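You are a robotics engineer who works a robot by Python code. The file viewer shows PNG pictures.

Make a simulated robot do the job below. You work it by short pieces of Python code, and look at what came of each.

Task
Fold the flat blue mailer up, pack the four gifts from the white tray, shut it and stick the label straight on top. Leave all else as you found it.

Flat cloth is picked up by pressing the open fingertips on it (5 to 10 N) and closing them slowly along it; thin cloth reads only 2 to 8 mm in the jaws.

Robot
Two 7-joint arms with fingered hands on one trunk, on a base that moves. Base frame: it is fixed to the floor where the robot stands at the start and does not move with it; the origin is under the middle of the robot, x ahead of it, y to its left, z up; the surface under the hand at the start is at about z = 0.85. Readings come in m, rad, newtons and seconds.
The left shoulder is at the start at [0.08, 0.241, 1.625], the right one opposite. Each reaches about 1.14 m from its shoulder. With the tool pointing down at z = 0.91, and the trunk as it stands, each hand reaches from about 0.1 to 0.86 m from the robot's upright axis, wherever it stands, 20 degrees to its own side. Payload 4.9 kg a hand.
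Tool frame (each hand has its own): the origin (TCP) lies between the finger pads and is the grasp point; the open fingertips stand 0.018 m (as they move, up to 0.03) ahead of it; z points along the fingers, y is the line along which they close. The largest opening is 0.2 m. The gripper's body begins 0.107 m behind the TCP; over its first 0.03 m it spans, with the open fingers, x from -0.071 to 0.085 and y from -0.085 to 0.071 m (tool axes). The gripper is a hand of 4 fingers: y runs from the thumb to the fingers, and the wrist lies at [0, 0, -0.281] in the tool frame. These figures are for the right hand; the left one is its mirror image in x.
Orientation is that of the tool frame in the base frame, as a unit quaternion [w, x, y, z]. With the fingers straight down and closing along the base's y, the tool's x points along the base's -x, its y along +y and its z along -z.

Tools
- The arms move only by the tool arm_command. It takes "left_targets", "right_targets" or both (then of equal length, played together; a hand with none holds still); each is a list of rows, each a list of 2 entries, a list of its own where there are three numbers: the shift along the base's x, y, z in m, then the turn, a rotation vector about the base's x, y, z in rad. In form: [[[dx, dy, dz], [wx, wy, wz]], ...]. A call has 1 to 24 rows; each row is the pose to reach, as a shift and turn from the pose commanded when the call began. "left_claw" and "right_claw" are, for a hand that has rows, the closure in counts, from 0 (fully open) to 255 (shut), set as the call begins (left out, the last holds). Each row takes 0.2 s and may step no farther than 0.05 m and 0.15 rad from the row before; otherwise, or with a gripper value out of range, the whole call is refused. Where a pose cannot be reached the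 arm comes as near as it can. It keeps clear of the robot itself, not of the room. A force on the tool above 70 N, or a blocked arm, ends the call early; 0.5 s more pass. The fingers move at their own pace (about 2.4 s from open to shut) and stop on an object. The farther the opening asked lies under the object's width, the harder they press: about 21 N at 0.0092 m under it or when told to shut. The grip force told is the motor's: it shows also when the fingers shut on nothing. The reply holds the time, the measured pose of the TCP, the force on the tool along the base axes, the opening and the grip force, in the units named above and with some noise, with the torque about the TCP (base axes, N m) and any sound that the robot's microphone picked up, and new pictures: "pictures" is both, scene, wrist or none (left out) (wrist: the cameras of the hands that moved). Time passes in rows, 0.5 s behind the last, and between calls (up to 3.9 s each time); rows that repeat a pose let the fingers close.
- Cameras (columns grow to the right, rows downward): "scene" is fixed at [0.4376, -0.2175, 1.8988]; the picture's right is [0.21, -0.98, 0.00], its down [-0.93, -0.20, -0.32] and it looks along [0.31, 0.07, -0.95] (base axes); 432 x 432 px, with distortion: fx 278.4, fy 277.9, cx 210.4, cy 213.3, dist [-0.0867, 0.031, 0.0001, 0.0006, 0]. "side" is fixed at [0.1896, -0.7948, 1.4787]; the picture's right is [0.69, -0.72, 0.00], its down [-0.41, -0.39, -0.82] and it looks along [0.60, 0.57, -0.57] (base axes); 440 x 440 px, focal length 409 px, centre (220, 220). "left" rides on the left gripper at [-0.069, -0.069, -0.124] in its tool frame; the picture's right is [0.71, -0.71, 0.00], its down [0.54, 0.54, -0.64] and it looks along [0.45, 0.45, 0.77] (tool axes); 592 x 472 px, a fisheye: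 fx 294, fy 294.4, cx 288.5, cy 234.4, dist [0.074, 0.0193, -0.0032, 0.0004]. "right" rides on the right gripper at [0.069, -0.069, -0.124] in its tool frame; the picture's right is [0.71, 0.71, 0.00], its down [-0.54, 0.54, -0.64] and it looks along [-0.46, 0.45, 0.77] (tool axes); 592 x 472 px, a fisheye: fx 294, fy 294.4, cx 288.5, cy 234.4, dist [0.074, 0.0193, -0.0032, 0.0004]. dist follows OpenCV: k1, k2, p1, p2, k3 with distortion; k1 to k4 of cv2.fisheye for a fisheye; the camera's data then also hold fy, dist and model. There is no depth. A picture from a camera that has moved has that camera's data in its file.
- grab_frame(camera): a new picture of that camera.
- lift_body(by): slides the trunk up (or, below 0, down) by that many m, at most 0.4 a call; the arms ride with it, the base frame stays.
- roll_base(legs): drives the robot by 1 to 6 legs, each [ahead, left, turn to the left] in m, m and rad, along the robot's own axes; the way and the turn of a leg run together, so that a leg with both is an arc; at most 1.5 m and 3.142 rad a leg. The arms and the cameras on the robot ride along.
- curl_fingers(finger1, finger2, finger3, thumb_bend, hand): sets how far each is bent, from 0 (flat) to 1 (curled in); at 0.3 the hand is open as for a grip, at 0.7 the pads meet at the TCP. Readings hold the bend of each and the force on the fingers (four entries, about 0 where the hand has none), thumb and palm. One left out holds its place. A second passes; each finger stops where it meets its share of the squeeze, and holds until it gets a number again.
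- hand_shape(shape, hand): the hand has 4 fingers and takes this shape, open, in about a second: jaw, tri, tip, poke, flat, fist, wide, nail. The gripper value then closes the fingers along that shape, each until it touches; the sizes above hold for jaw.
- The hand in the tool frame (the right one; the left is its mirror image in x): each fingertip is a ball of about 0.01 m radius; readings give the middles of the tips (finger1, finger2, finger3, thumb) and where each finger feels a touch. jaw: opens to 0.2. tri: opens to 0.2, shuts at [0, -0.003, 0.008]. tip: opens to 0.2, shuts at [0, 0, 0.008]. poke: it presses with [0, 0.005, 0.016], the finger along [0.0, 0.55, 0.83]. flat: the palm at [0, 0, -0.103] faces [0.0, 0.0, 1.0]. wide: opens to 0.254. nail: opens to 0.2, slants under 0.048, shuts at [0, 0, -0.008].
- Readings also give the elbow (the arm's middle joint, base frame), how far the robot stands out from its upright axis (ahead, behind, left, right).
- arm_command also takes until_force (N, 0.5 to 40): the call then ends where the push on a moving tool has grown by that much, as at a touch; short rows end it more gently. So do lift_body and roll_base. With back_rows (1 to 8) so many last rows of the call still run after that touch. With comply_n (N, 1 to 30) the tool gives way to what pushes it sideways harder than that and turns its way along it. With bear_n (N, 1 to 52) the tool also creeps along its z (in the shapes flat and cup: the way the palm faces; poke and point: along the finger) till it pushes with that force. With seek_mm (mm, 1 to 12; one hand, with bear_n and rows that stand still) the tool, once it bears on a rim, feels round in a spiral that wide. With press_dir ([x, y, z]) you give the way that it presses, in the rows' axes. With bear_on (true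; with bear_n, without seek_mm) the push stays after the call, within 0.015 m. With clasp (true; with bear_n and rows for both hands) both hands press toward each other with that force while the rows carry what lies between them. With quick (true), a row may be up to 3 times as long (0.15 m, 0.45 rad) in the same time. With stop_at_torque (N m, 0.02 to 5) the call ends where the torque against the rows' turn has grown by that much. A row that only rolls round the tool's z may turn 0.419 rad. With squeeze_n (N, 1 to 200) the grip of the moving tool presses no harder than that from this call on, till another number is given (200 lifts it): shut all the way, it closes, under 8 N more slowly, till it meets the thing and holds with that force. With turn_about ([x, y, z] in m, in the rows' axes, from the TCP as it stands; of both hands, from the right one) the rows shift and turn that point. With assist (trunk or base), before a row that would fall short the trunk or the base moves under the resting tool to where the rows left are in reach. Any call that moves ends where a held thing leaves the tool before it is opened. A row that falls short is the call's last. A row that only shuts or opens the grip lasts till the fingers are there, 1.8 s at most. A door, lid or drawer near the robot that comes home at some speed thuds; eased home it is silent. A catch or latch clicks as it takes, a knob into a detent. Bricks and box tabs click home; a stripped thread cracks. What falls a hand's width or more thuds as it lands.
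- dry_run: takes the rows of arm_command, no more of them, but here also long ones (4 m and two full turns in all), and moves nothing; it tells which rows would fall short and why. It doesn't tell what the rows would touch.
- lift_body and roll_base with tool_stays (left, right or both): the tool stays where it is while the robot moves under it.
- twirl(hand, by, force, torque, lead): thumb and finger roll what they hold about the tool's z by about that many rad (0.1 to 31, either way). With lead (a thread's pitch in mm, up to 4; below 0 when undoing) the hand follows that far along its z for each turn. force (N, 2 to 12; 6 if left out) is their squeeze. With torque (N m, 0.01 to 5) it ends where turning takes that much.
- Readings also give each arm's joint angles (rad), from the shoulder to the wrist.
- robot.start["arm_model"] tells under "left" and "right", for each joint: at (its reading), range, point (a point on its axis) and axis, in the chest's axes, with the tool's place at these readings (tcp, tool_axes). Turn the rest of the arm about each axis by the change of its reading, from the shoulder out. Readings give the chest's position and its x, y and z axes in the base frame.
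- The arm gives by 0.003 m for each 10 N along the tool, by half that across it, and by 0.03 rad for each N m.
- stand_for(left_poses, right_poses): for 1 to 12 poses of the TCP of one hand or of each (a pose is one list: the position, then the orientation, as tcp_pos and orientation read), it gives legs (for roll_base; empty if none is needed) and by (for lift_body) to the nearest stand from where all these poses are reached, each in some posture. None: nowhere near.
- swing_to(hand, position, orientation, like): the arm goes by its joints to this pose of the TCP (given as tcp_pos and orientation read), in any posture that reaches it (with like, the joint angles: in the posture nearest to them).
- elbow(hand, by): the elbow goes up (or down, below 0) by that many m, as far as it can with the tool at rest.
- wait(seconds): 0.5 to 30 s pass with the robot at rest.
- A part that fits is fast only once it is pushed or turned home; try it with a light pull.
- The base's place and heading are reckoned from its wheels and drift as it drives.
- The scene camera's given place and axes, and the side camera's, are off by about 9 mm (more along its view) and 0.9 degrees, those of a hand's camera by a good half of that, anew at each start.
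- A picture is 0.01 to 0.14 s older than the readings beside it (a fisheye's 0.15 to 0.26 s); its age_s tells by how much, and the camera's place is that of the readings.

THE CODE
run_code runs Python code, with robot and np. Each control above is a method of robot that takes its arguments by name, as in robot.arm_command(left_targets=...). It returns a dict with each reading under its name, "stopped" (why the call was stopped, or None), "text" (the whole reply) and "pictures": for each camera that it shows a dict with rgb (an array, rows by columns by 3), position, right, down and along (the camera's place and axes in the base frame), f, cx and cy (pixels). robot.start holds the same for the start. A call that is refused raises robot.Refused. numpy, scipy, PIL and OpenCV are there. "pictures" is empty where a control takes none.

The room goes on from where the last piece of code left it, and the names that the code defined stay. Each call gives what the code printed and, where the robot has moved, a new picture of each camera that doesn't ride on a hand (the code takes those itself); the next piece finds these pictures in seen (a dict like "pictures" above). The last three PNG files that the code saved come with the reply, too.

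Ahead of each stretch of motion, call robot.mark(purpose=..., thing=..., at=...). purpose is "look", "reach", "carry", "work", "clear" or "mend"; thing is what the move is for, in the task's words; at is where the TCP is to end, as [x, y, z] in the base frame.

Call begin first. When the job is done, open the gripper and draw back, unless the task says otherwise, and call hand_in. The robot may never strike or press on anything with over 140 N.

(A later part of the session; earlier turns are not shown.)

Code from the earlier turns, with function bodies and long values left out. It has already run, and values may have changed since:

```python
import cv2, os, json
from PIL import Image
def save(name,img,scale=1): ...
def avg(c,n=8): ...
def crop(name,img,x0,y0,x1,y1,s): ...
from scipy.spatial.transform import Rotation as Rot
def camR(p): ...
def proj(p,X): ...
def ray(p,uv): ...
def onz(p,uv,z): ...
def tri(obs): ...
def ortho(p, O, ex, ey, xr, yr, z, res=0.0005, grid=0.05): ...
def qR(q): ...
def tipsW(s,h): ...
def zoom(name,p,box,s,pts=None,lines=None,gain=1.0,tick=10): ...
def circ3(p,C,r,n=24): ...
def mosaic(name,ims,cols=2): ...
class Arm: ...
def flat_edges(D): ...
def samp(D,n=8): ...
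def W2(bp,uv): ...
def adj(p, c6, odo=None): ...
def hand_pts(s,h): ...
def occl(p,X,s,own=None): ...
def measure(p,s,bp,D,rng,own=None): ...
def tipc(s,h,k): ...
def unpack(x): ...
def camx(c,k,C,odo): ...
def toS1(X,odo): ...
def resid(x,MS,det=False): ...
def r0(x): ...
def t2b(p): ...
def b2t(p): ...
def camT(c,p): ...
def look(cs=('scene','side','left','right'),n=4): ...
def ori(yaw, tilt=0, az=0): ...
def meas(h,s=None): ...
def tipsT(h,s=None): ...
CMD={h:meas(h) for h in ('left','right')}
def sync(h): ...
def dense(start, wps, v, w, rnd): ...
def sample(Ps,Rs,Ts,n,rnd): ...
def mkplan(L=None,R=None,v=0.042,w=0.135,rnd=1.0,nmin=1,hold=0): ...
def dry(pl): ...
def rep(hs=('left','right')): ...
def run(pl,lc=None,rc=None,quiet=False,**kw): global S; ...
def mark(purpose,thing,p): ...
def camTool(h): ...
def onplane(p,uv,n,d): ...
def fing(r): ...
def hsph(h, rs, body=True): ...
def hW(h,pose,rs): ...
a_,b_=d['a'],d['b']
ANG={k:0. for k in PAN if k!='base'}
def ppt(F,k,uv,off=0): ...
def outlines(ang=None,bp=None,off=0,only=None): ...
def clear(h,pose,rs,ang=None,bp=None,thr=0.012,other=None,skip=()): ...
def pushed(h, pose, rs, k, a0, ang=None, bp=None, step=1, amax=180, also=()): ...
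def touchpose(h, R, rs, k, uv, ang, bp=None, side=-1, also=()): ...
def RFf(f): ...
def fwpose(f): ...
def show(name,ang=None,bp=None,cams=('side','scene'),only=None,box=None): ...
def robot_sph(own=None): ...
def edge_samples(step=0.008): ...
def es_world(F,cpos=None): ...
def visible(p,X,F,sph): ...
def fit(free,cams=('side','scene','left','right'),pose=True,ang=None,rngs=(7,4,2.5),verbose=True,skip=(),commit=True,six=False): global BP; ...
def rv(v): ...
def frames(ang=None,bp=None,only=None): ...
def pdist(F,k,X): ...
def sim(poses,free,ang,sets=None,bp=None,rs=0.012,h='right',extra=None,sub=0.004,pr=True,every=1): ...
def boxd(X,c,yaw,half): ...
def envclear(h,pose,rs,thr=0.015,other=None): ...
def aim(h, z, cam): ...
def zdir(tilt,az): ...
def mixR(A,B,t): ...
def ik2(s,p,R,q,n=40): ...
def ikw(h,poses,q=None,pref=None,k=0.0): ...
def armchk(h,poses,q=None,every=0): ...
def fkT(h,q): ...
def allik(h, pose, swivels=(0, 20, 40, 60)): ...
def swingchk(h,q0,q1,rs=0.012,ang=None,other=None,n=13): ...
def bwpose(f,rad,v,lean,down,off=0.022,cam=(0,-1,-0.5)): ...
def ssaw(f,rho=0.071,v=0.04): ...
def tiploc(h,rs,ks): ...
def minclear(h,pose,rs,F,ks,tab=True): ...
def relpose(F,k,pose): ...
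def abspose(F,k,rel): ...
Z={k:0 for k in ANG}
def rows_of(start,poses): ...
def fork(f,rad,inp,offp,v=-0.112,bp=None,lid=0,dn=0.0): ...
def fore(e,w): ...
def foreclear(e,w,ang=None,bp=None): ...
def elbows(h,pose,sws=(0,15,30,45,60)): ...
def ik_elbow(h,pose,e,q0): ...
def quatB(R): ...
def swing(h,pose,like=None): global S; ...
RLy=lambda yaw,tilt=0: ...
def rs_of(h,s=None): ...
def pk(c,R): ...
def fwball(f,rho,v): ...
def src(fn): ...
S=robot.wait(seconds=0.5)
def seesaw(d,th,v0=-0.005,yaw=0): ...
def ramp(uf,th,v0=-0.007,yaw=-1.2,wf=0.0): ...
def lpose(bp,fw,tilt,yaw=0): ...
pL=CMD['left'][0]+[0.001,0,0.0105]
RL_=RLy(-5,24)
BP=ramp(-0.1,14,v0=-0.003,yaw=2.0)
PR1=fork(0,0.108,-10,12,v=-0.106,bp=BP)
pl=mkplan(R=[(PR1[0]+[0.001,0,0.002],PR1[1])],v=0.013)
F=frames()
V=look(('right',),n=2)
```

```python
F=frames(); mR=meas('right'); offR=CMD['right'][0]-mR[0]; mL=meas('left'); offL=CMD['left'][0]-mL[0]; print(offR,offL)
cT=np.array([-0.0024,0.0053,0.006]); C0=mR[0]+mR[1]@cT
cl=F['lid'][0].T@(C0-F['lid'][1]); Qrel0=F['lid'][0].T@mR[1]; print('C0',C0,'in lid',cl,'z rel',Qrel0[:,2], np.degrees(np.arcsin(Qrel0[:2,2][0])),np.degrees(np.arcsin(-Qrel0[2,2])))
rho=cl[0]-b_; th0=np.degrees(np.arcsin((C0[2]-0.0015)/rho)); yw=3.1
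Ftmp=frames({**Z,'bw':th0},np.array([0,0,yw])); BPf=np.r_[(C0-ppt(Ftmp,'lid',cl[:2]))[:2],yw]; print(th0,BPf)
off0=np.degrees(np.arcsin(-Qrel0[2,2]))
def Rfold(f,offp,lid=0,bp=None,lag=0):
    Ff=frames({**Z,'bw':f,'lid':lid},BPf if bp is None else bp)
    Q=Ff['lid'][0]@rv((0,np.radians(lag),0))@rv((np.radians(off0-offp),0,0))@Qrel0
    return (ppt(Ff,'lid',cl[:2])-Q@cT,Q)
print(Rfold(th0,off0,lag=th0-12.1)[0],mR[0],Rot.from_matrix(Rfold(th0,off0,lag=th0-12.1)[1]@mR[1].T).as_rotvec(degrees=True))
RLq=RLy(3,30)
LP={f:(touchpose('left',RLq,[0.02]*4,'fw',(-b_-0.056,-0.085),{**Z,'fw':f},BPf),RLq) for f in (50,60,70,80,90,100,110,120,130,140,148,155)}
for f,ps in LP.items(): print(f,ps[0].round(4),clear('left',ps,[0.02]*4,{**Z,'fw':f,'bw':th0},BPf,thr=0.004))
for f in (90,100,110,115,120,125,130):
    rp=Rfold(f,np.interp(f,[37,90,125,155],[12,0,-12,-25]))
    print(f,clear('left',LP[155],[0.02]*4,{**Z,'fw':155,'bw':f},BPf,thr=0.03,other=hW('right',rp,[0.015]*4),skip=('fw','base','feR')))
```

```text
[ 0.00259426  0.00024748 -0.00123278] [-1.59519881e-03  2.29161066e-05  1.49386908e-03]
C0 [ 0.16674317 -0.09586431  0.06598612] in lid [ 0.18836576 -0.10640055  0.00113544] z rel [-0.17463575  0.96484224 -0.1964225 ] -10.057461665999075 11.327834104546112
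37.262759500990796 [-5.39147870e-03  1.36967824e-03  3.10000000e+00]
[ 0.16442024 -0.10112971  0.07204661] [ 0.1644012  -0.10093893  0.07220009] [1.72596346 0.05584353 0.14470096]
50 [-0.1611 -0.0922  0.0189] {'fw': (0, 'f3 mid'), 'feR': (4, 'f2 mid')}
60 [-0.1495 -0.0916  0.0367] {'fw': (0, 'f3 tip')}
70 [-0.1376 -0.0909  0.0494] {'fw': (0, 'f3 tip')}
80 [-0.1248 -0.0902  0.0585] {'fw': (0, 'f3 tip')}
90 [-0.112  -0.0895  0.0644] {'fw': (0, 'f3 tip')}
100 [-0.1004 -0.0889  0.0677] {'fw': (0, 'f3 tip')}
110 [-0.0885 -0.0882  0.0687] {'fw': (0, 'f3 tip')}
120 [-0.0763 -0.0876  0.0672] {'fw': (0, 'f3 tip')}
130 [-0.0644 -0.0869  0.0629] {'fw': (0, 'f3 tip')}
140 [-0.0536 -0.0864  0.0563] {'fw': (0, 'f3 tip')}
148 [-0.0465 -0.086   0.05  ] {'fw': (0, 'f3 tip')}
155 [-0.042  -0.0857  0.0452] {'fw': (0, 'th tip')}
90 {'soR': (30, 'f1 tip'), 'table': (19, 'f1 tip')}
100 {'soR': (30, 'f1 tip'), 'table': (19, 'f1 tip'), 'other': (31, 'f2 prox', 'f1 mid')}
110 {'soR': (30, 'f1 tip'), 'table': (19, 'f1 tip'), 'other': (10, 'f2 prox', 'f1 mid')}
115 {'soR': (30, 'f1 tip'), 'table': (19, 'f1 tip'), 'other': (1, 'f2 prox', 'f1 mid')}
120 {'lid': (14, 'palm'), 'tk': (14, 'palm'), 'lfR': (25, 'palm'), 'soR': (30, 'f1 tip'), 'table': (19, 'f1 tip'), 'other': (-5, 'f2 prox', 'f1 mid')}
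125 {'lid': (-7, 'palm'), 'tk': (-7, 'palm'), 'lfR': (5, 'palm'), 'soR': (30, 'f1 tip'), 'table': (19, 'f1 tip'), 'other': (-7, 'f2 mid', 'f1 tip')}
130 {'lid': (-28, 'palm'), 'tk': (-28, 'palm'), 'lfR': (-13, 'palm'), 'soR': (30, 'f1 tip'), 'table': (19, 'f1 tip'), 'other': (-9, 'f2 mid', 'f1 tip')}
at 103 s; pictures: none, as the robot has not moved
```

```python
vL=-0.06
LP={f:(touchpose('left',RLq,[0.02]*4,'fw',(-b_-0.055,vL),{**Z,'fw':f},BPf),RLq) for f in (90,100,110,120,130,140,148,155)}
pL=CMD['left'][0]; wd=np.array([-np.cos(np.radians(70)),0,np.sin(np.radians(70))])
w1=pL+wd*0.046; w2=w1+[-0.028,-0.016,-0.004]; w3=np.array([-0.165,-0.066,0.068])
pl=mkplan(L=[(pL+wd*0.002,None,0.001),(w1,RLy(0,26),0.02),(w2,RLy(2,28),0.02),(w3,RLq,0.022)],rnd=0.6)
for i,ps in enumerate(pl['left']): print(ps[0].round(3),clear('left',ps,[0.03]*4,thr=0.012))
dry(pl); armchk('left',pl['left']+list(LP.values()))
```

```text
[-0.123 -0.04   0.069] {'fw': (4, 'th tip')}
[-0.124 -0.04   0.072] {'fw': (5, 'th tip')}
[-0.13  -0.04   0.086] {'fw': (5, 'th tip')}
[-0.137 -0.04   0.104] {'fw': (10, 'th tip')}
[-0.149 -0.046  0.11 ] {}
[-0.163 -0.055  0.105] {}
[-0.166 -0.061  0.088] {'fw': (5, 'f2 tip')}
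[-0.165 -0.066  0.068] {'fw': (4, 'f3 tip')}
8 rows: every row is in reach
left fingertips at the last pose, as now bent (base frame): [[0.52, 0.012, 0.907], [0.535, 0.005, 0.915], [0.538, 0.018, 0.913], [0.524, 0.025, 0.907]]
left forearm-trunk 0.255 ik err 0.0002 last q [ 0.52  0.85 -1.97  2.06  0.24 -1.68  0.87] elbow [-0.18  0.35  0.3 ] max|v| 0.38 min elbow w 0.27
at 103 s; pictures: scene, side
```

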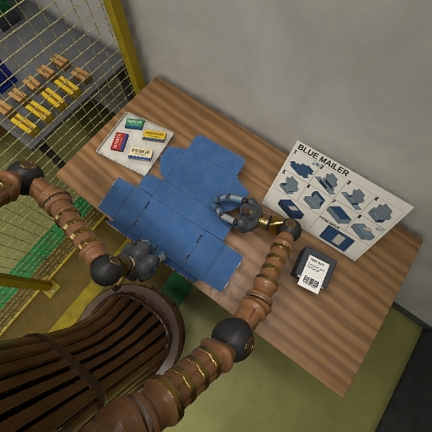

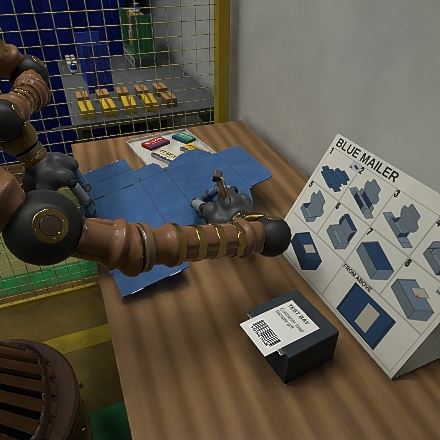

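```python
w2=w1+[-0.036,-0.016,-0.002]; w3=np.array([-0.172,-0.066,0.066])
pl=mkplan(L=[(pL+wd*0.002,None,0.001),(w1,RLy(0,26),0.02),(w2,RLy(2,28),0.02),(w3,RLq,0.022)],rnd=0.6)
mark('reach','blue mailer front wall, from outside',w3)
run(pl,lc=204); rep(('right',))
V=look(n=2)
fit(['fw','bw','lid'],six=True,rngs=(7,4,2.5),commit=True)
show('now.png',cams=('side','scene','right','left'))
F=frames(); print(F['lid'][0].T@(meas('right')[0]+meas('right')[1]@cT-F['lid'][1])); print([ppt(F,'base',(-b_,v)).round(4) for v in (-0.298,0,0.298)]); print(clear('left',meas('left'),rs_of('left'),thr=0.03))
```

```text
L p [-0.1702 -0.0662  0.0639] z [ 0.5   0.03 -0.87] F [ 0.9  0.7 -0.1] w 0.0396 g 0.1 ff [0.0, 0.1, 0.0, 0.0, 0.0, 0.0] q [0.49, 0.76, -2.12, 2.26, 0.13, -1.92, 1.02]
t 105.8 stopped: None ["left joints allow a turn about the tool's z of: [5.061, -2.618]"]
R p [ 0.1645 -0.1011  0.0723] z [-0.18  0.95 -0.26] F [ 0.4 -0.2  0.6] w 0.0087 g 12.4 ff [0.0, 8.2, 9.5, 0.0, 22.1, 0.1] q [0.53, 0.73, -0.96, 0.79, 1.9, -1.56, 0.29]
t 105.8 stopped: None ["left joints allow a turn about the tool's z of: [5.061, -2.618]"]
BP [-2.2400e-02  1.0000e-03  3.0151e+00  2.2500e-02 -2.8943e+00 -9.4793e+00] {'fw': (76.6, 110), 'bw': (1.0, 28), 'lid': (0.5, 44)} n [277, 534, 97, 251] med 0.79
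[ 0.18790282 -0.1080344   0.00369015]
[array([-0.0886, -0.3009,  0.0255]), array([-0.103 , -0.0036,  0.0105]), array([-0.1174,  0.2936, -0.0045])]
{'fw': (5, 'f3 tip'), 'feR': (24, 'f2 tip')}
at 106 s; pictures: scene, side, now.png
```

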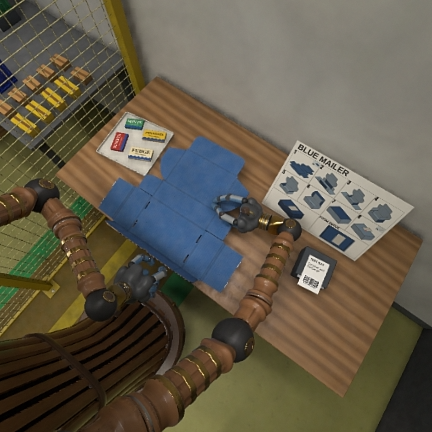

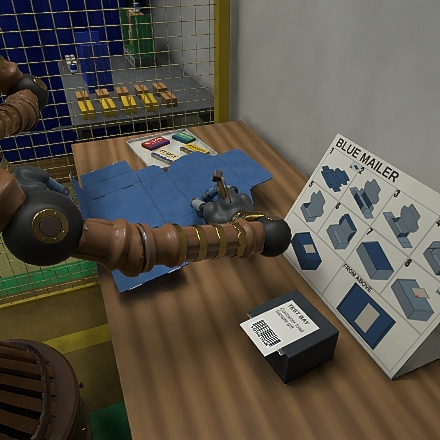

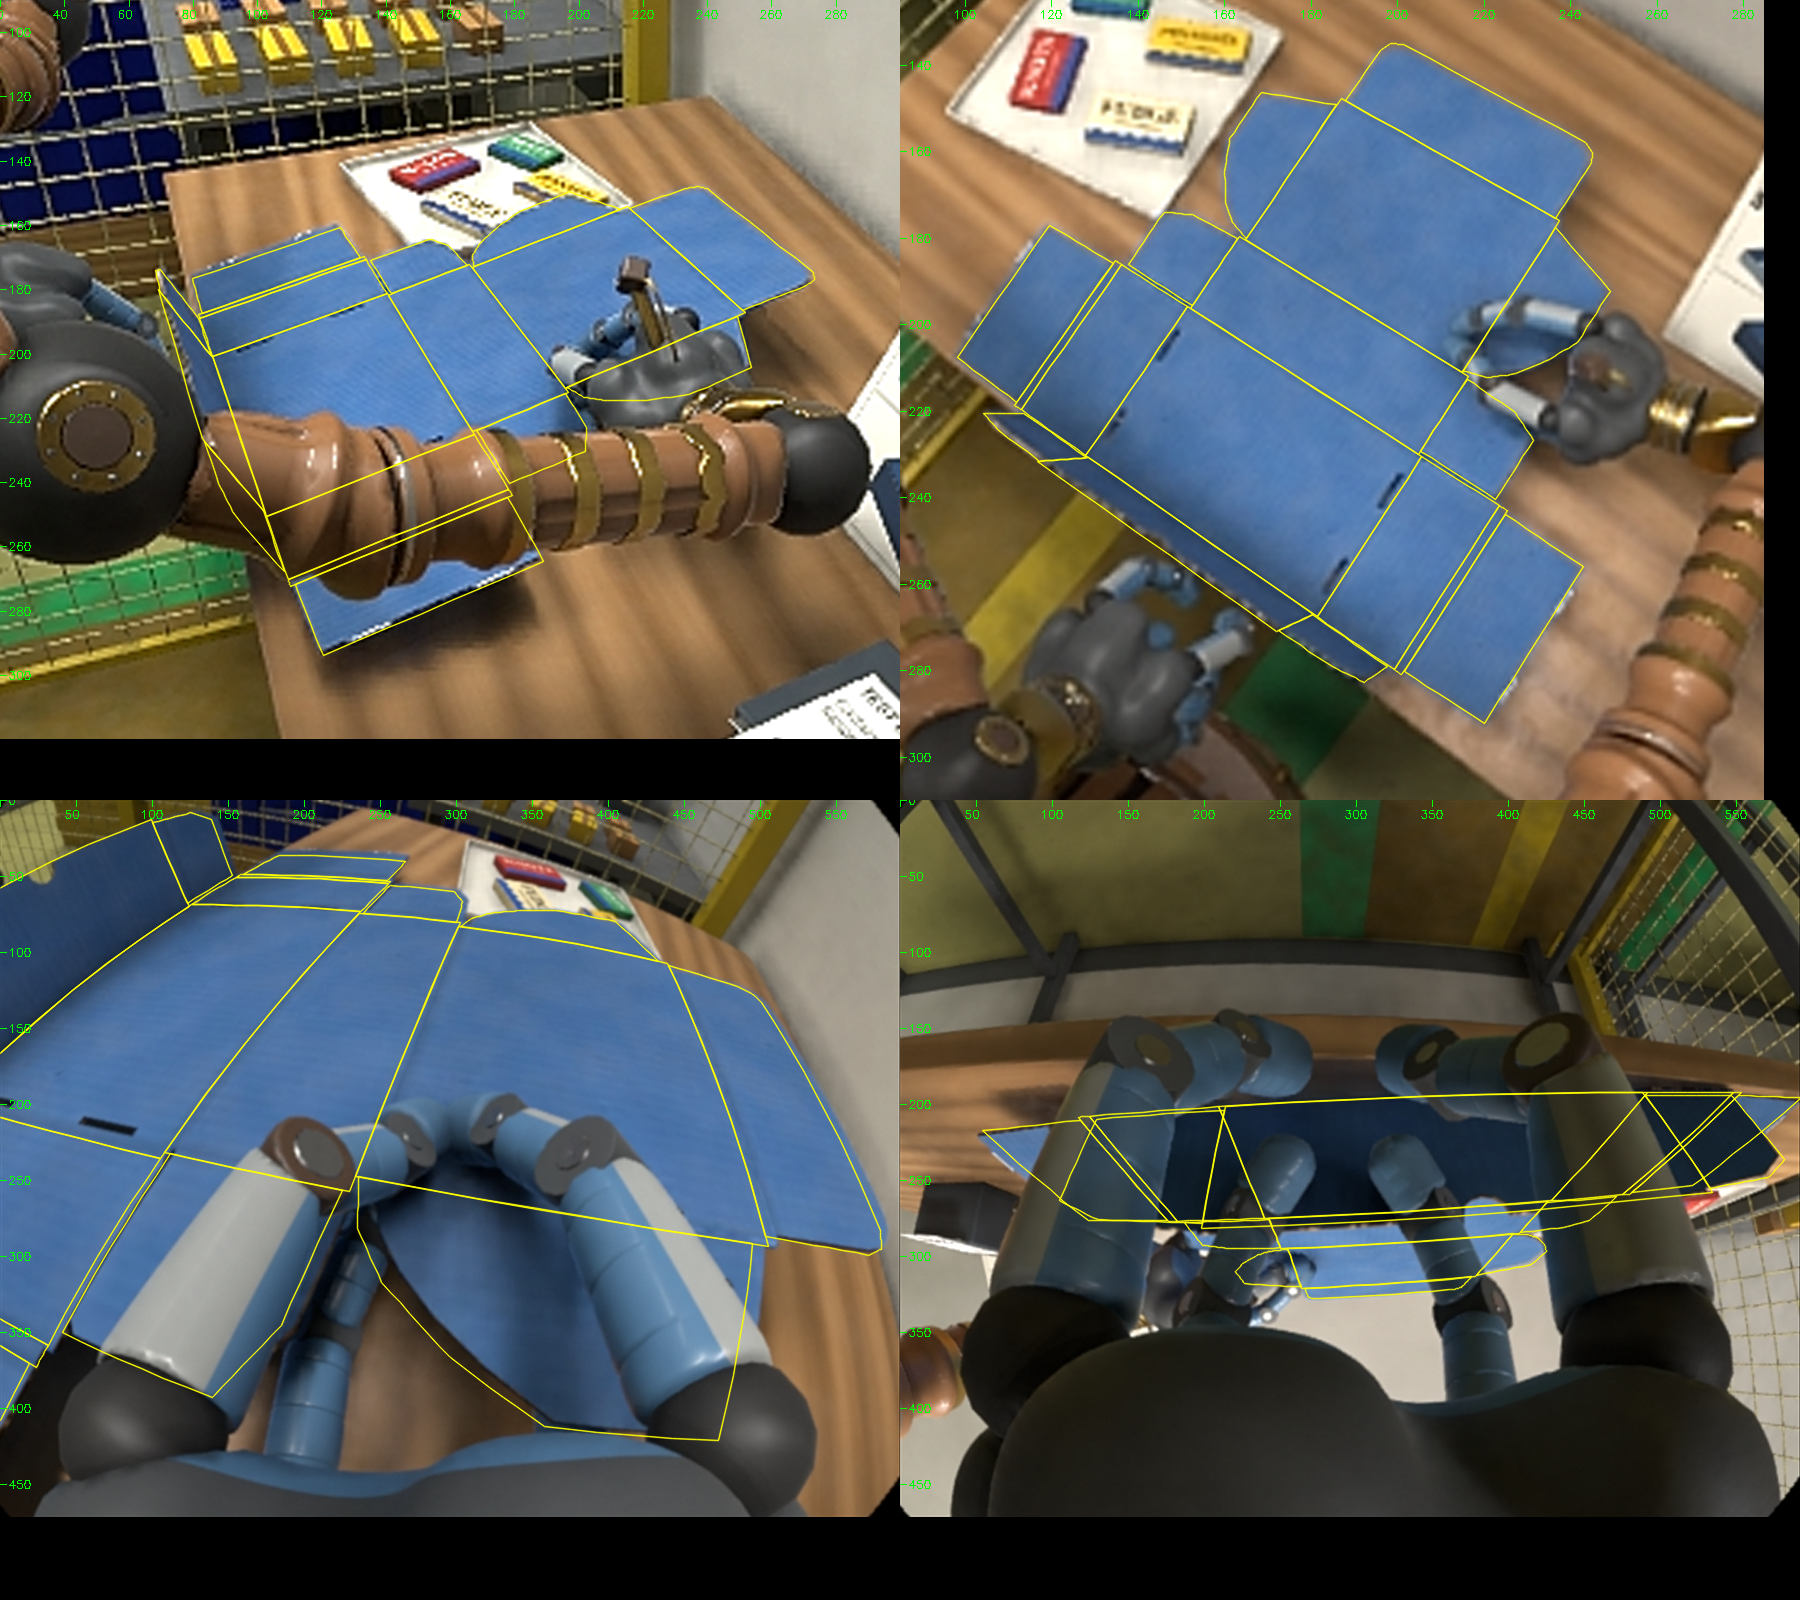

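```python
def toff(ps,o): return (ps[0]+o,ps[1])
Lr=[(np.array([-0.155,-0.066,0.071]),RLq),(np.array([-0.140,-0.066,0.073]),RLq),(np.array([-0.127,-0.065,0.070]),RLq),toff(LP[90],[-0.001,0,0.002]),toff(LP[100],[0,0,-0.001]),toff(LP[110],[0,0,-0.002]),toff(LP[120],[0,0,-0.002]),toff(LP[130],[0,0,-0.001]),toff(LP[130],[0.004,0,-0.003])]
lag0=th0-12.1
lags=[lag0,lag0,lag0,lag0-2,lag0-6,lag0-12,lag0-18,2,0]
Rr=[toff(Rfold(th0,off0+(13-off0)*i/8,lag=l),offR) for i,l in enumerate(lags)]
pl={'left':Lr,'right':Rr}
print([r[0].round(4) for r in Rr[::4]],CMD['right'][0])
print(clear('right',Rfold(th0,13),[0.015]*4,{**Z,'bw':th0,'fw':130},BPf,thr=0.012,skip=('lid',)))
mark('work','blue mailer: fold the front and back walls',Lr[-1][0])
run(pl,lc=230)
V=look(n=2); BP=BPf.copy(); ANG.update(fw=132,bw=th0,lid=0,tk=-2)
fit(['fw','bw','lid'],six=False,rngs=(10,7,4,2.5),commit=True)
show('now.png',cams=('side','scene','right','left'))
```

```text
[array([ 0.167 , -0.1009,  0.0708]), array([ 0.1664, -0.1008,  0.0706]), array([ 0.1646, -0.1008,  0.0692])] [ 0.16699546 -0.10069145  0.07096731]
{'bw': (0, 'f3 tip'), 'beR': (2, 'f3 tip'), 'lfR': (-5, 'f3 tip')}
L p [-0.0645 -0.0623  0.0606] z [ 0.5   0.02 -0.87] F [-7.5  0.3  2.3] w 0.0193 g 0.1 ff [0.0, 4.3, 2.9, 0.0, 0.0, 0.0] q [0.52, 0.85, -1.98, 2.13, 0.24, -1.74, 0.9]
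R p [ 0.1634 -0.1017  0.069 ] z [-0.05  0.96 -0.28] F [ 6.5 -1.2  0.4] w 0.0088 g 17.6 ff [0.0, 13.7, 15.1, 0.0, 28.1, 0.1] q [0.65, 0.62, -0.97, 1.0, 1.81, -1.44, -0.04]
t 108.1 stopped: None ["left joints allow a turn about the tool's z of: [4.887, -2.967]", "right joints allow a turn about the tool's z of: [3.142, -2.967]"]
BP [-7.5000e-03  2.3000e-03  2.5415e+00] {'fw': (133.1, 83), 'bw': (34.6, 37), 'lid': (1.0, 46)} n [290, 496, 103, 151] med 1.01
at 108 s; pictures: scene, side, now.png
```

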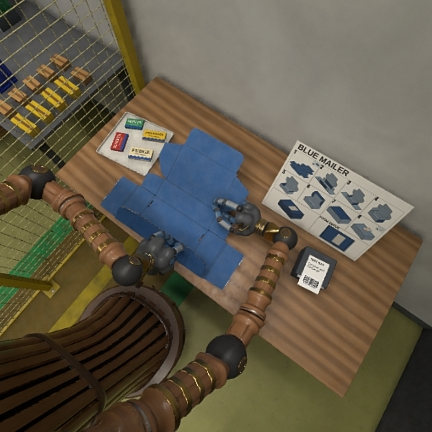

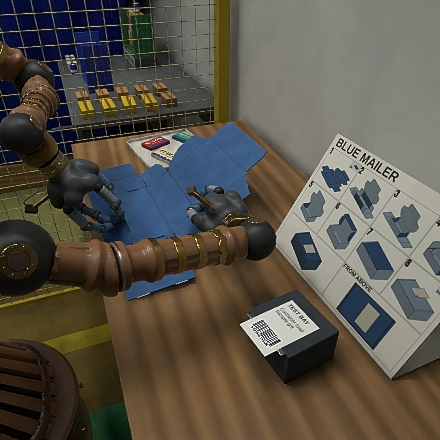

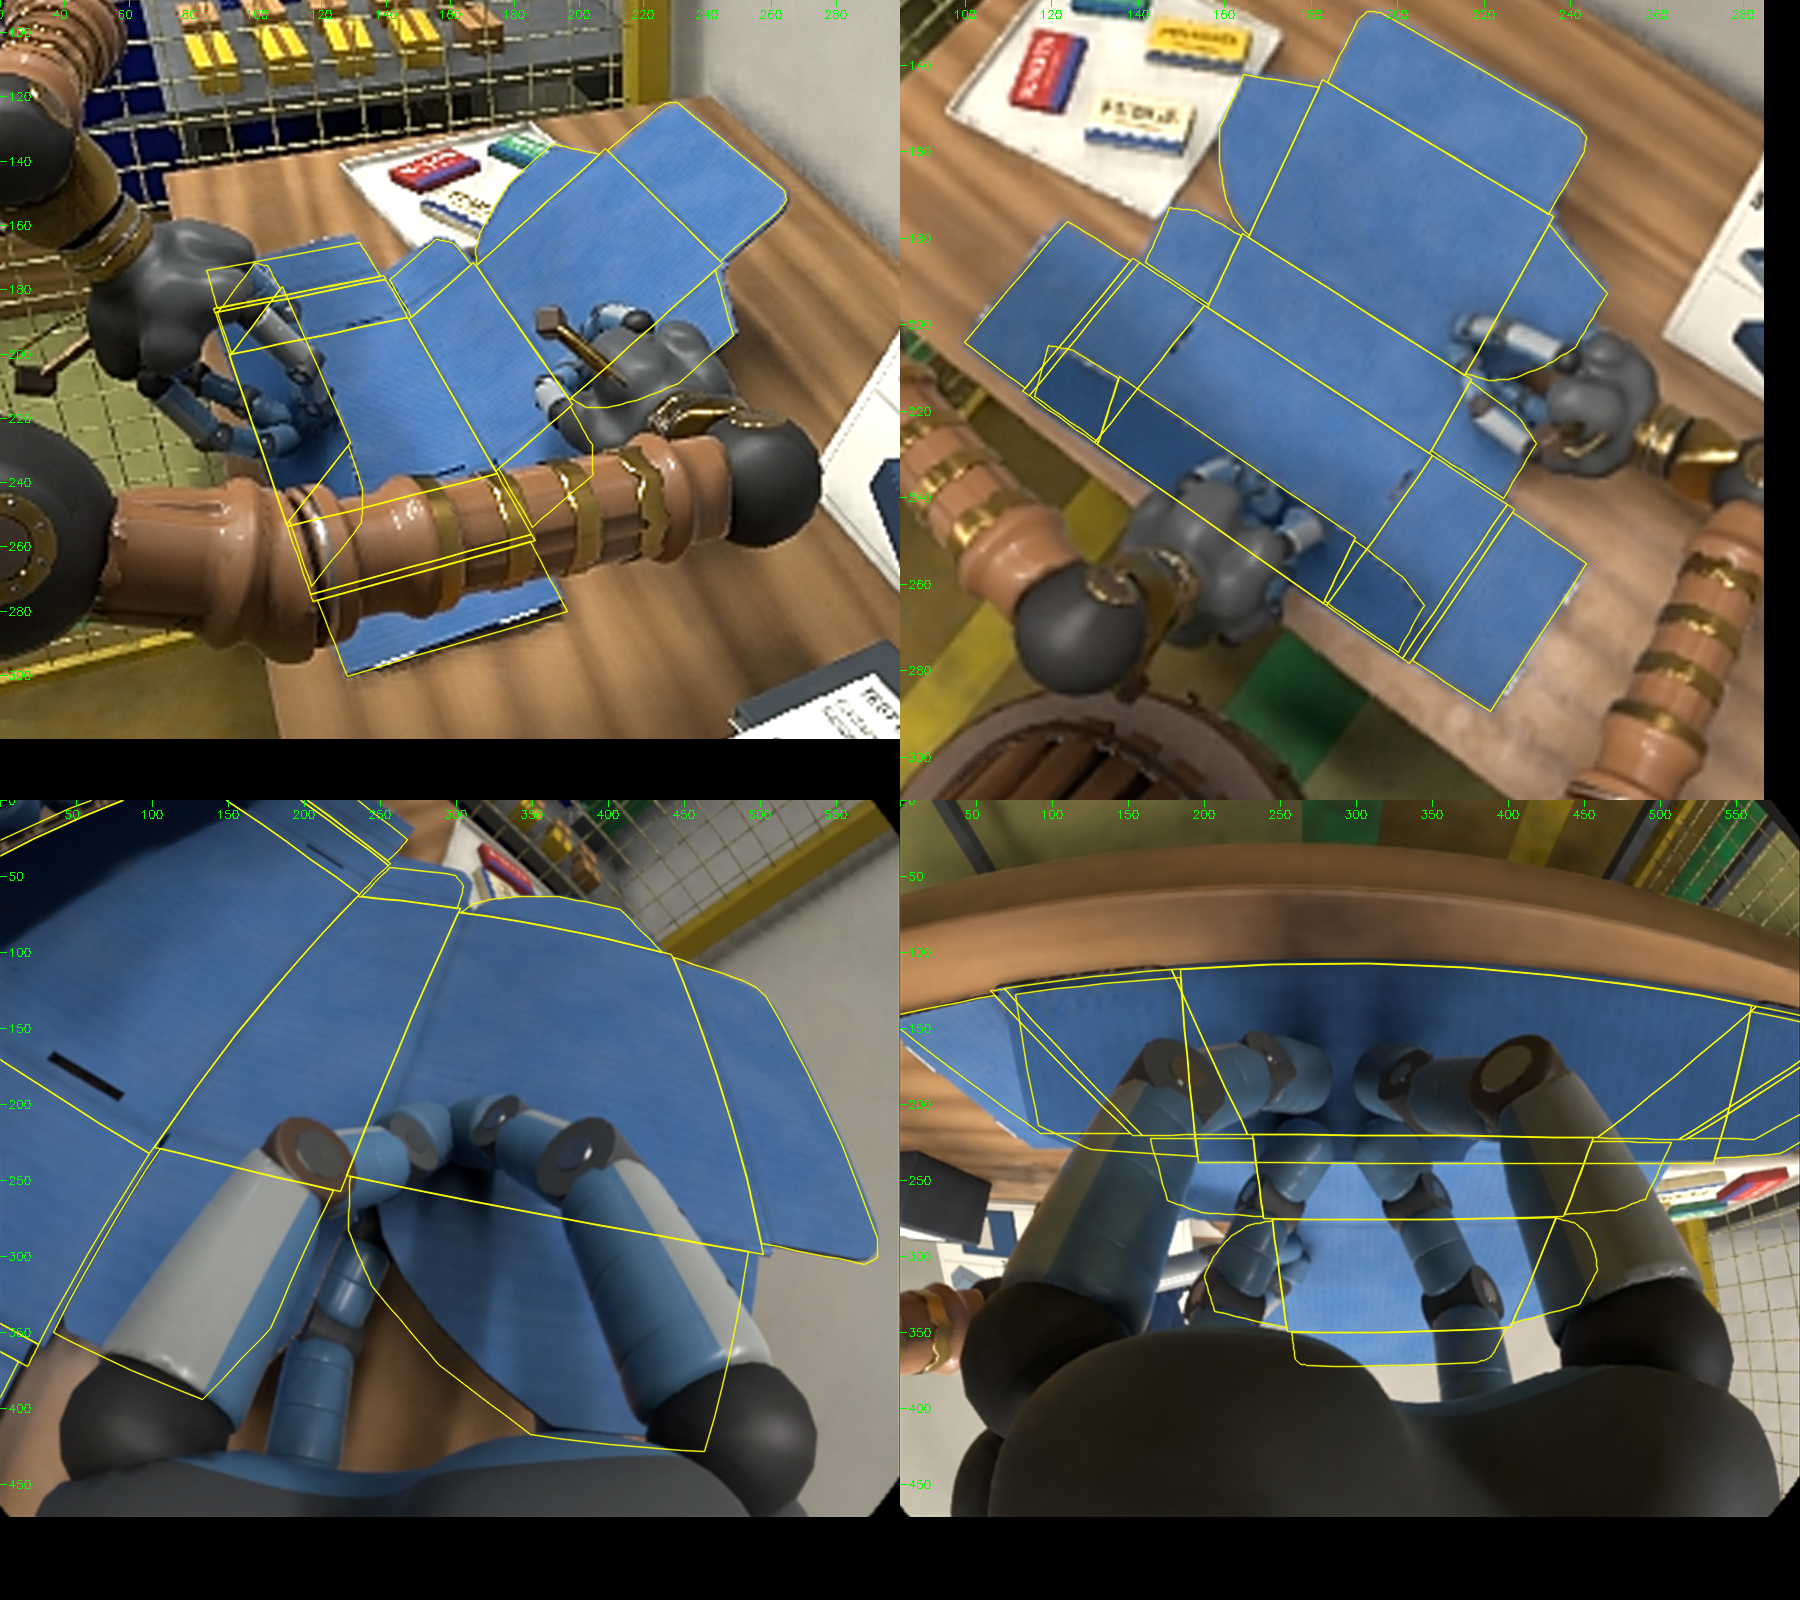

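```python
BP=np.r_[BP,0,0,0]
fit(['fw','bw','lid','tk'],six=True,rngs=(4,2.5),commit=True)
F=frames(); mR=meas('right'); C1=mR[0]+mR[1]@cT; print('C in lid',F['lid'][0].T@(C1-F['lid'][1]),C1, S['right_fingertips'])
Qr=F['lid'][0].T@mR[1]; print(Rot.from_matrix(Qr@Qrel0.T).as_rotvec(degrees=True))
print([ppt(F,'base',(uu,v)).round(4) for uu in (-b_,b_) for v in (-0.298,0.298)])
print(relpose(F,'fw',meas('left'))[0], clear('left',meas('left'),rs_of('left')), S['left_touch'])
```

```text
BP [-1.0200e-02  2.0000e-04  2.6453e+00  5.4000e-03 -2.5880e-01 -3.8986e+00] {'fw': (138.1, 81), 'bw': (25.3, 37), 'lid': (5.1, 43), 'tk': (-1.7, 156)} n [287, 502, 117, 150] med 0.68
C in lid [ 0.18739469 -0.10506909 -0.00203684] [ 0.16822024 -0.09649651  0.06455416] [[0.0096, 0.0054, 0.0067], [-0.0027, 0.0202, 0.005], [-0.0172, 0.0019, 0.0049], [0.0001, -0.0052, 0.006]]
[-1.11877917 -3.44897797  0.02017134]
[array([-0.0781, -0.3013,  0.0027]), array([-0.1055,  0.2941, -0.    ]), array([ 0.0851, -0.2937,  0.0138]), array([0.0576, 0.3017, 0.0111])]
[-0.14132546 -0.06020736 -0.02348333] {'fw': (-1, 'f3 tip')} [None, [0.0053, 0.0179, 0.0192], [0.0174, 0.0054, 0.0187], None]
at 108 s; pictures: none, as the robot has not moved
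```

```python
BPf=np.array([-0.0098,0.0002,2.65]); cl=np.array([0.1878,-0.1055,0])
offR=CMD['right'][0]-mR[0]; offL=CMD['left'][0]-meas('left')[0]; print(offR,offL)
offR=np.array([0.002,0.0005,-0.0005])
LP={f:(touchpose('left',RLq,[0.02]*4,'fw',(-b_-0.057,vL),{**Z,'fw':f},BPf),RLq) for f in (90,100,110,120,130,140,145,150,155)}
print(CMD['left'][0],{f:LP[f][0].round(4) for f in (140,145,150,155)})
ofp=lambda f: np.interp(f,[37,90,125,155],[13,0,-12,-25])
fs=[37,38.5,42,48,55,62,69,76,83,90,97,104,110]
Rr=[toff(Rfold(f,ofp(f),lag=2),offR) for f in fs]
Lr=[toff(LP[140],[0.002,0,-0.004]),toff(LP[145],[0,0,-0.004]),toff(LP[150],[-0.001,0,-0.003]),toff(LP[155],[-0.002,0,-0.001])]
Lr+= [Lr[-1]]*(len(Rr)-len(Lr))
print([r[0].round(4) for r in Rr[:3]],CMD['right'][0])
print(clear('left',Lr[-1],[0.02]*4,{**Z,'fw':155,'bw':112},BPf,thr=0.03,other=hW('right',Rr[-1],[0.015]*4),skip=('fw','base','feR')))
pl={'left':Lr,'right':Rr}
mark('work','blue mailer: fold the front and back walls',Rr[-1][0])
run(pl)
V=look(n=2); BP=np.r_[BPf,0,0,0]; ANG.update(fw=154,bw=108,lid=2,tk=-1)
fit(['fw','bw','lid'],six=True,rngs=(10,7,4,2.5),commit=True)
show('now.png',cams=('side','scene','right','left'),box={'side':(20,40,300,320)})
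```

```text
[0.00115631 0.00088603 0.0002483 ] [ 0.00210444  0.00030603 -0.00146927]
[-0.06234861 -0.06201258  0.05913082] {140: array([-0.0594, -0.0622,  0.0573]), 145: array([-0.0545, -0.062 ,  0.053 ]), 150: array([-0.0502, -0.0618,  0.0486]), 155: array([-0.0473, -0.0616,  0.0457])}
[array([ 0.1588, -0.1022,  0.0694]), array([ 0.157 , -0.1023,  0.0715]), array([ 0.1526, -0.1026,  0.0761])] [ 0.16458897 -0.10082228  0.06924839]
{'table': (19, 'f1 tip'), 'other': (24, 'f2 prox', 'f1 tip')}
L p [-0.0466 -0.0639  0.0487] z [ 0.51  0.02 -0.86] F [-3.2  0.4 13. ] w 0.0191 g 0.1 ff [0.0, 10.6, 2.8, 0.0, 0.0, 0.0] q [0.52, 0.85, -1.98, 2.08, 0.22, -1.69, 0.89]
R p [ 0.0381 -0.1104  0.0982] z [-0.09  0.97 -0.2 ] F [ 6.1  0.4 -4.8] w 0.0087 g 18.7 ff [0.0, 7.4, 16.0, 0.0, 0.1, 0.0] q [1.0, 0.32, -1.03, 1.44, 1.63, -1.64, -1.16]
t 111.5 stopped: None ["left joints allow a turn about the tool's z of: [4.887, -2.967]", "right joints allow a turn about the tool's z of: [4.189, -1.745]"]
BP [ 9.0000e-04 -1.0000e-03  2.0792e+00  5.7000e-03  4.6890e-01 -3.4721e+00] {'fw': (150.6, 75), 'bw': (121.4, 48), 'lid': (-16.1, 54)} n [256, 408, 116, 171] med 1.20
at 112 s; pictures: scene, side, now.png
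```

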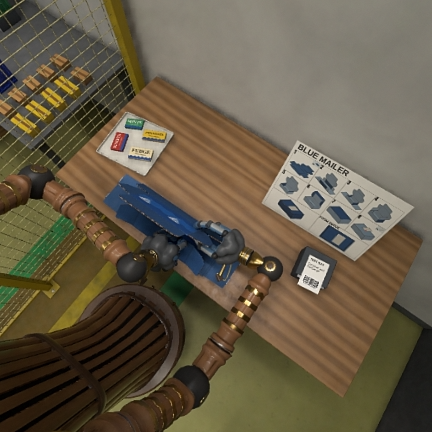

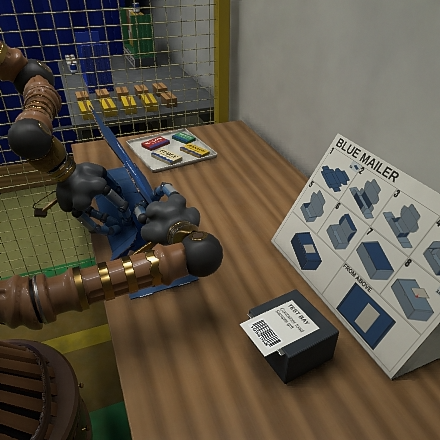

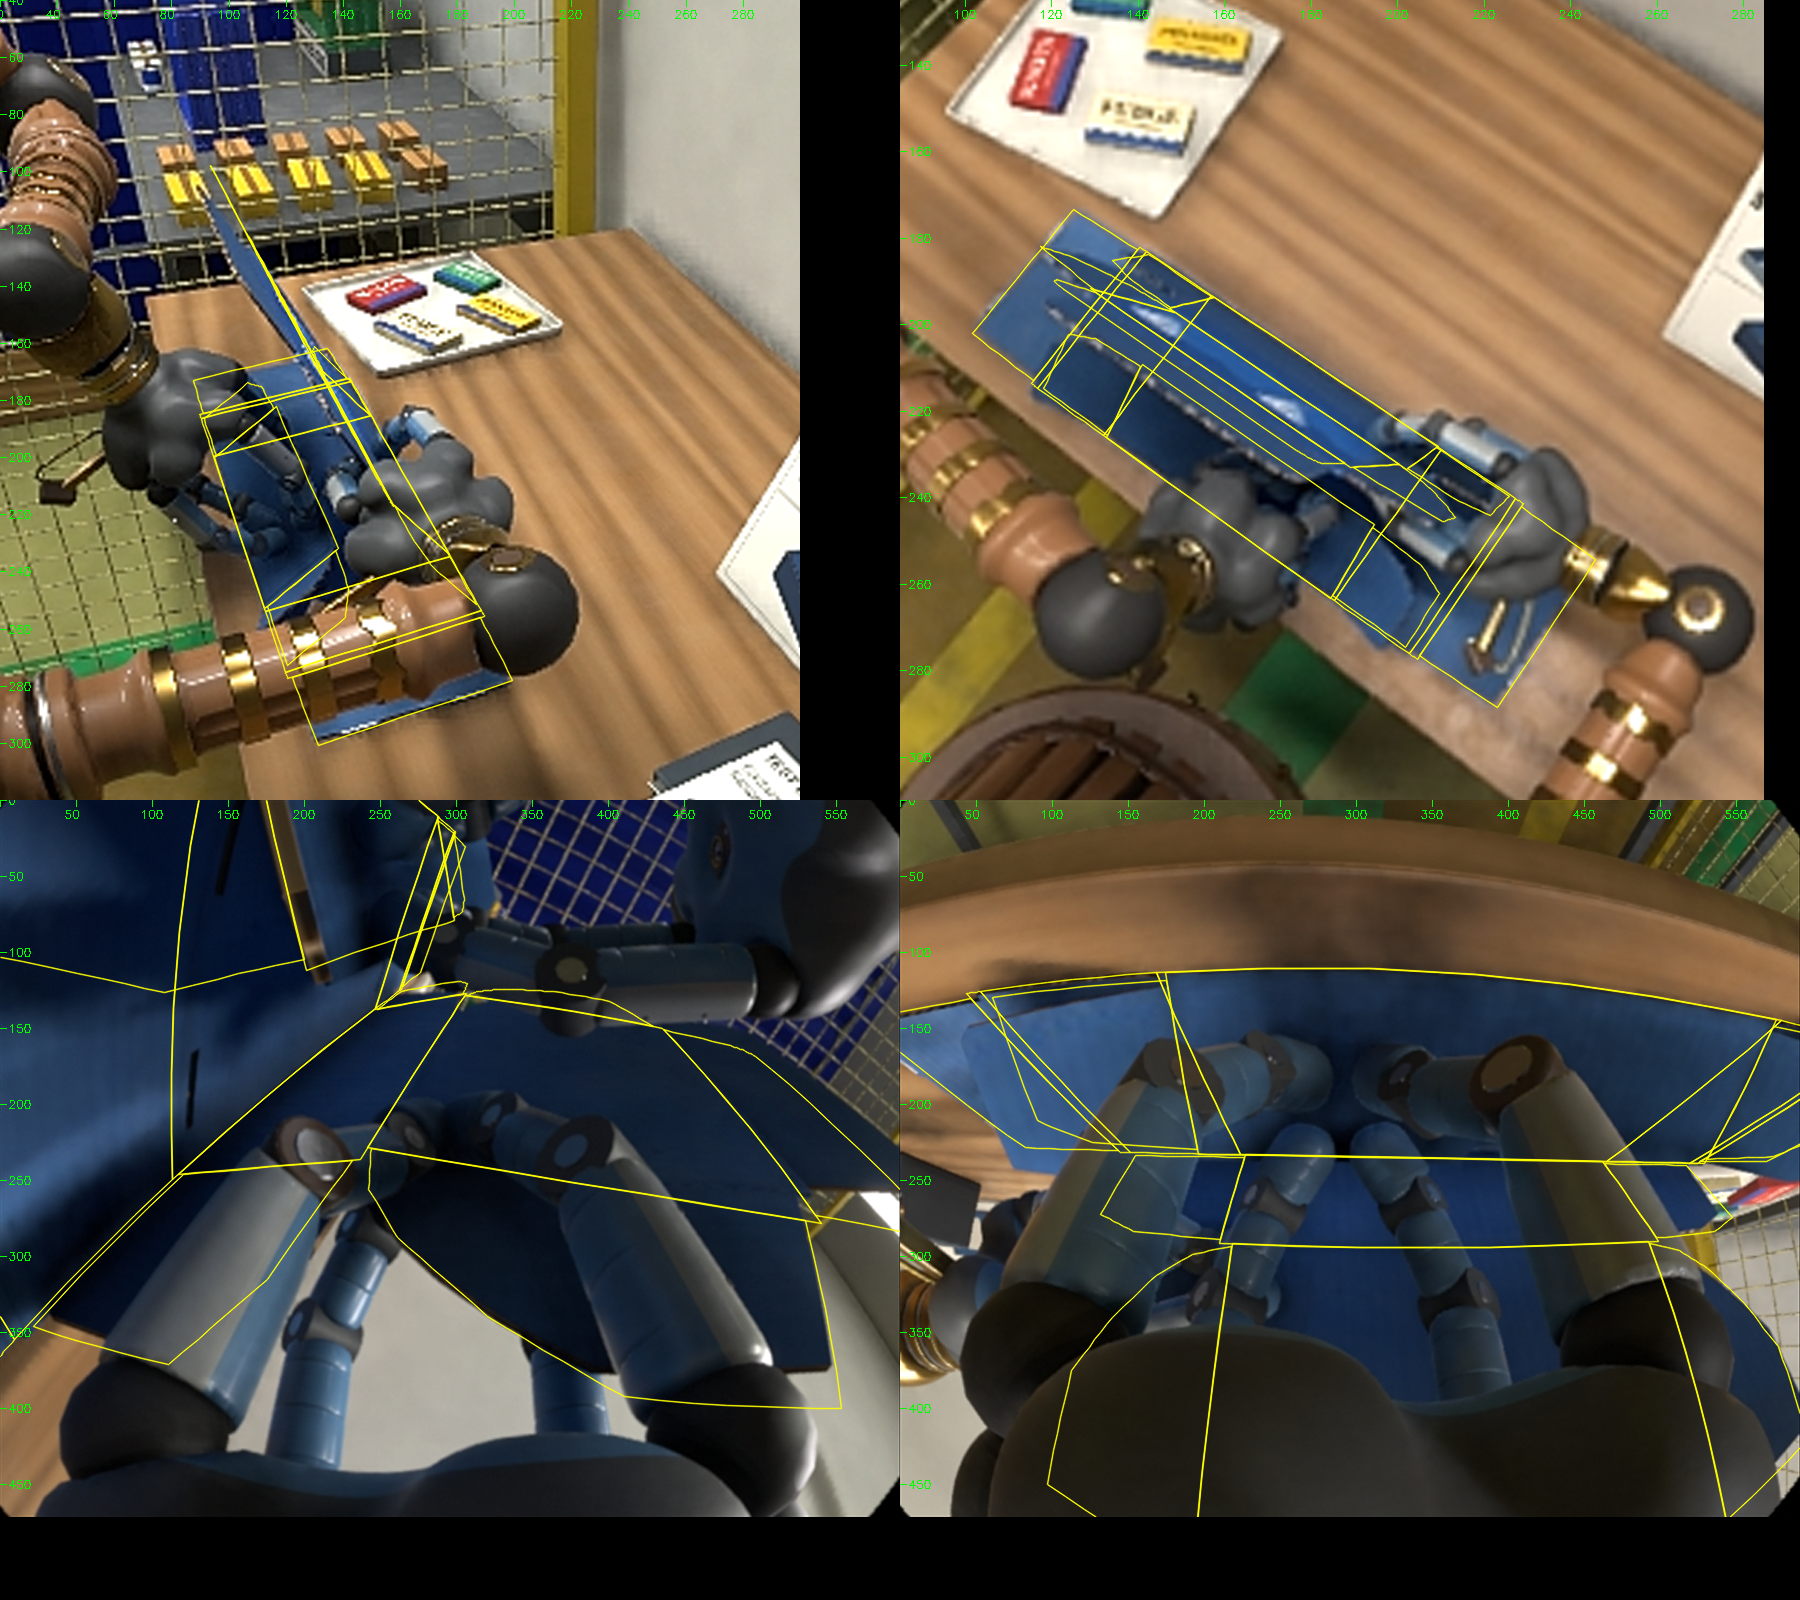

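```python
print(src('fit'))
mR=meas('right'); C1=mR[0]+mR[1]@cT; print(C1,CMD['right'][0],S['right_fingertips'],S['right_moment'],S['left_moment'])
V=look(n=4)
a=zoom(None,V['side'],(60,80,220,320),3.5,gain=1.8); b=zoom(None,V['scene'],(95,160,265,300),6,gain=1.6)
mosaic('z.png',[a,b])
def gam(im,g=0.55): return (255*(im/255.)**g).astype(np.uint8)
mosaic('h.png',[np.kron(gam(V[c]['rgb']),np.ones((2,2,1),np.uint8))[:,:] for c in ('left','right')])
```

```text
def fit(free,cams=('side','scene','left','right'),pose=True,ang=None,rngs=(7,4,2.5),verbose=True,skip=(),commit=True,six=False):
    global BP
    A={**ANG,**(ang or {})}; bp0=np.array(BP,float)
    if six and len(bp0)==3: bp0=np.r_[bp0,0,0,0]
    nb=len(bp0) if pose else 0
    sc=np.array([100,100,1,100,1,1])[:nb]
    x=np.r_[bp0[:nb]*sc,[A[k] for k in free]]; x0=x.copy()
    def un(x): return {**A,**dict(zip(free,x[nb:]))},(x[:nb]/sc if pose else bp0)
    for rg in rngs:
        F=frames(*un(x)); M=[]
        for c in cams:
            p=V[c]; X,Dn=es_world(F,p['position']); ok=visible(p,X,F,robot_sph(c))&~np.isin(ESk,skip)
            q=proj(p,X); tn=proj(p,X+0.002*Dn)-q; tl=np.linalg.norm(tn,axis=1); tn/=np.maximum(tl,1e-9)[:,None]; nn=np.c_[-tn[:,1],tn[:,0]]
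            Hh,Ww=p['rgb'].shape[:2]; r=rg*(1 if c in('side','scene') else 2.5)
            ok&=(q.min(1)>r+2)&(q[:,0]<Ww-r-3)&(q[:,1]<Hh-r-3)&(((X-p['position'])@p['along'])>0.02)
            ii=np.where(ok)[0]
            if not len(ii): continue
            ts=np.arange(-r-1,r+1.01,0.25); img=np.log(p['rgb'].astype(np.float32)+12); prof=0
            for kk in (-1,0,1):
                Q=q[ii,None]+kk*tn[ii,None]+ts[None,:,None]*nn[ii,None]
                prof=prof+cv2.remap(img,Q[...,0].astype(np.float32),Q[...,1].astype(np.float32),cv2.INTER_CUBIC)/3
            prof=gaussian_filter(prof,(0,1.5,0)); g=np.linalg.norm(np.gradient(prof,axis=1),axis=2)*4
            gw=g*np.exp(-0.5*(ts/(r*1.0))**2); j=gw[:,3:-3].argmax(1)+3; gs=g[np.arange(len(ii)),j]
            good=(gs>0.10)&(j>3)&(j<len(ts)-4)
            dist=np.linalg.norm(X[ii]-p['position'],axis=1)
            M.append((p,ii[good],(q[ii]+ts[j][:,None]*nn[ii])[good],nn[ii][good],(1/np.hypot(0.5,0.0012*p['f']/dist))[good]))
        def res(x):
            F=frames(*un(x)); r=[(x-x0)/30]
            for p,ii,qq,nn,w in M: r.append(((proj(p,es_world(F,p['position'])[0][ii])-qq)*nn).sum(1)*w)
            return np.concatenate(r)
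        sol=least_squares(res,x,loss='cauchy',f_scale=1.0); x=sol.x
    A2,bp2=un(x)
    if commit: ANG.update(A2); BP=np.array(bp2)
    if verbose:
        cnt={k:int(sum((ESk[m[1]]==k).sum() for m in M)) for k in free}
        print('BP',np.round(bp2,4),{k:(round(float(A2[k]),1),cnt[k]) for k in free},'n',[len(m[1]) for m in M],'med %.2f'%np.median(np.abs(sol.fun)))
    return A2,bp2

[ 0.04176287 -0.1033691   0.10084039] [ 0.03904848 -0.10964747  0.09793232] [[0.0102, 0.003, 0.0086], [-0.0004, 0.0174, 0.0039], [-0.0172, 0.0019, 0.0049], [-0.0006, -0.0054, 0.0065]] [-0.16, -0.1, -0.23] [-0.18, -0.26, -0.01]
at 112 s; pictures: none, as the robot has not moved
```

```python
BP=np.array([-0.002,-0.001,2.2,0.003,0,-2.0]); ANG.update(fw=151,bw=113,lid=-5,tk=0,feL=-20,feR=-20)
fit(['fw','bw','lid','feL','feR','tk'],six=True,rngs=(7,4,2.5),commit=True)
show('now.png',cams=('side','scene','right','left'),box={'side':(20,40,300,320)})
a=zoom(None,V['side'],(60,80,220,320),3.5,gain=1.8); b=zoom(None,V['scene'],(95,160,265,300),6,gain=1.6)
mosaic('z.png',[a,b])
Image.fromarray(np.hstack([cv2.resize(gam(V[c]['rgb']),None,fx=1.6,fy=1.6,interpolation=cv2.INTER_CUBIC) for c in ('left','right')])).save('h.png')
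F=frames(); print(F['lid'][0].T@(C1-F['lid'][1]))
```

```text
BP [ 2.0000e-03 -3.0000e-04  1.8894e+00  4.5000e-03  1.3230e-01 -3.3992e+00] {'fw': (150.7, 83), 'bw': (119.3, 48), 'lid': (-12.3, 54), 'feL': (-24.7, 57), 'feR': (-26.5, 63), 'tk': (-10.2, 144)} n [231, 417, 120, 184] med 0.89
[ 0.18407239 -0.10414807 -0.00601979]
at 112 s; pictures: now.png, h.png
```

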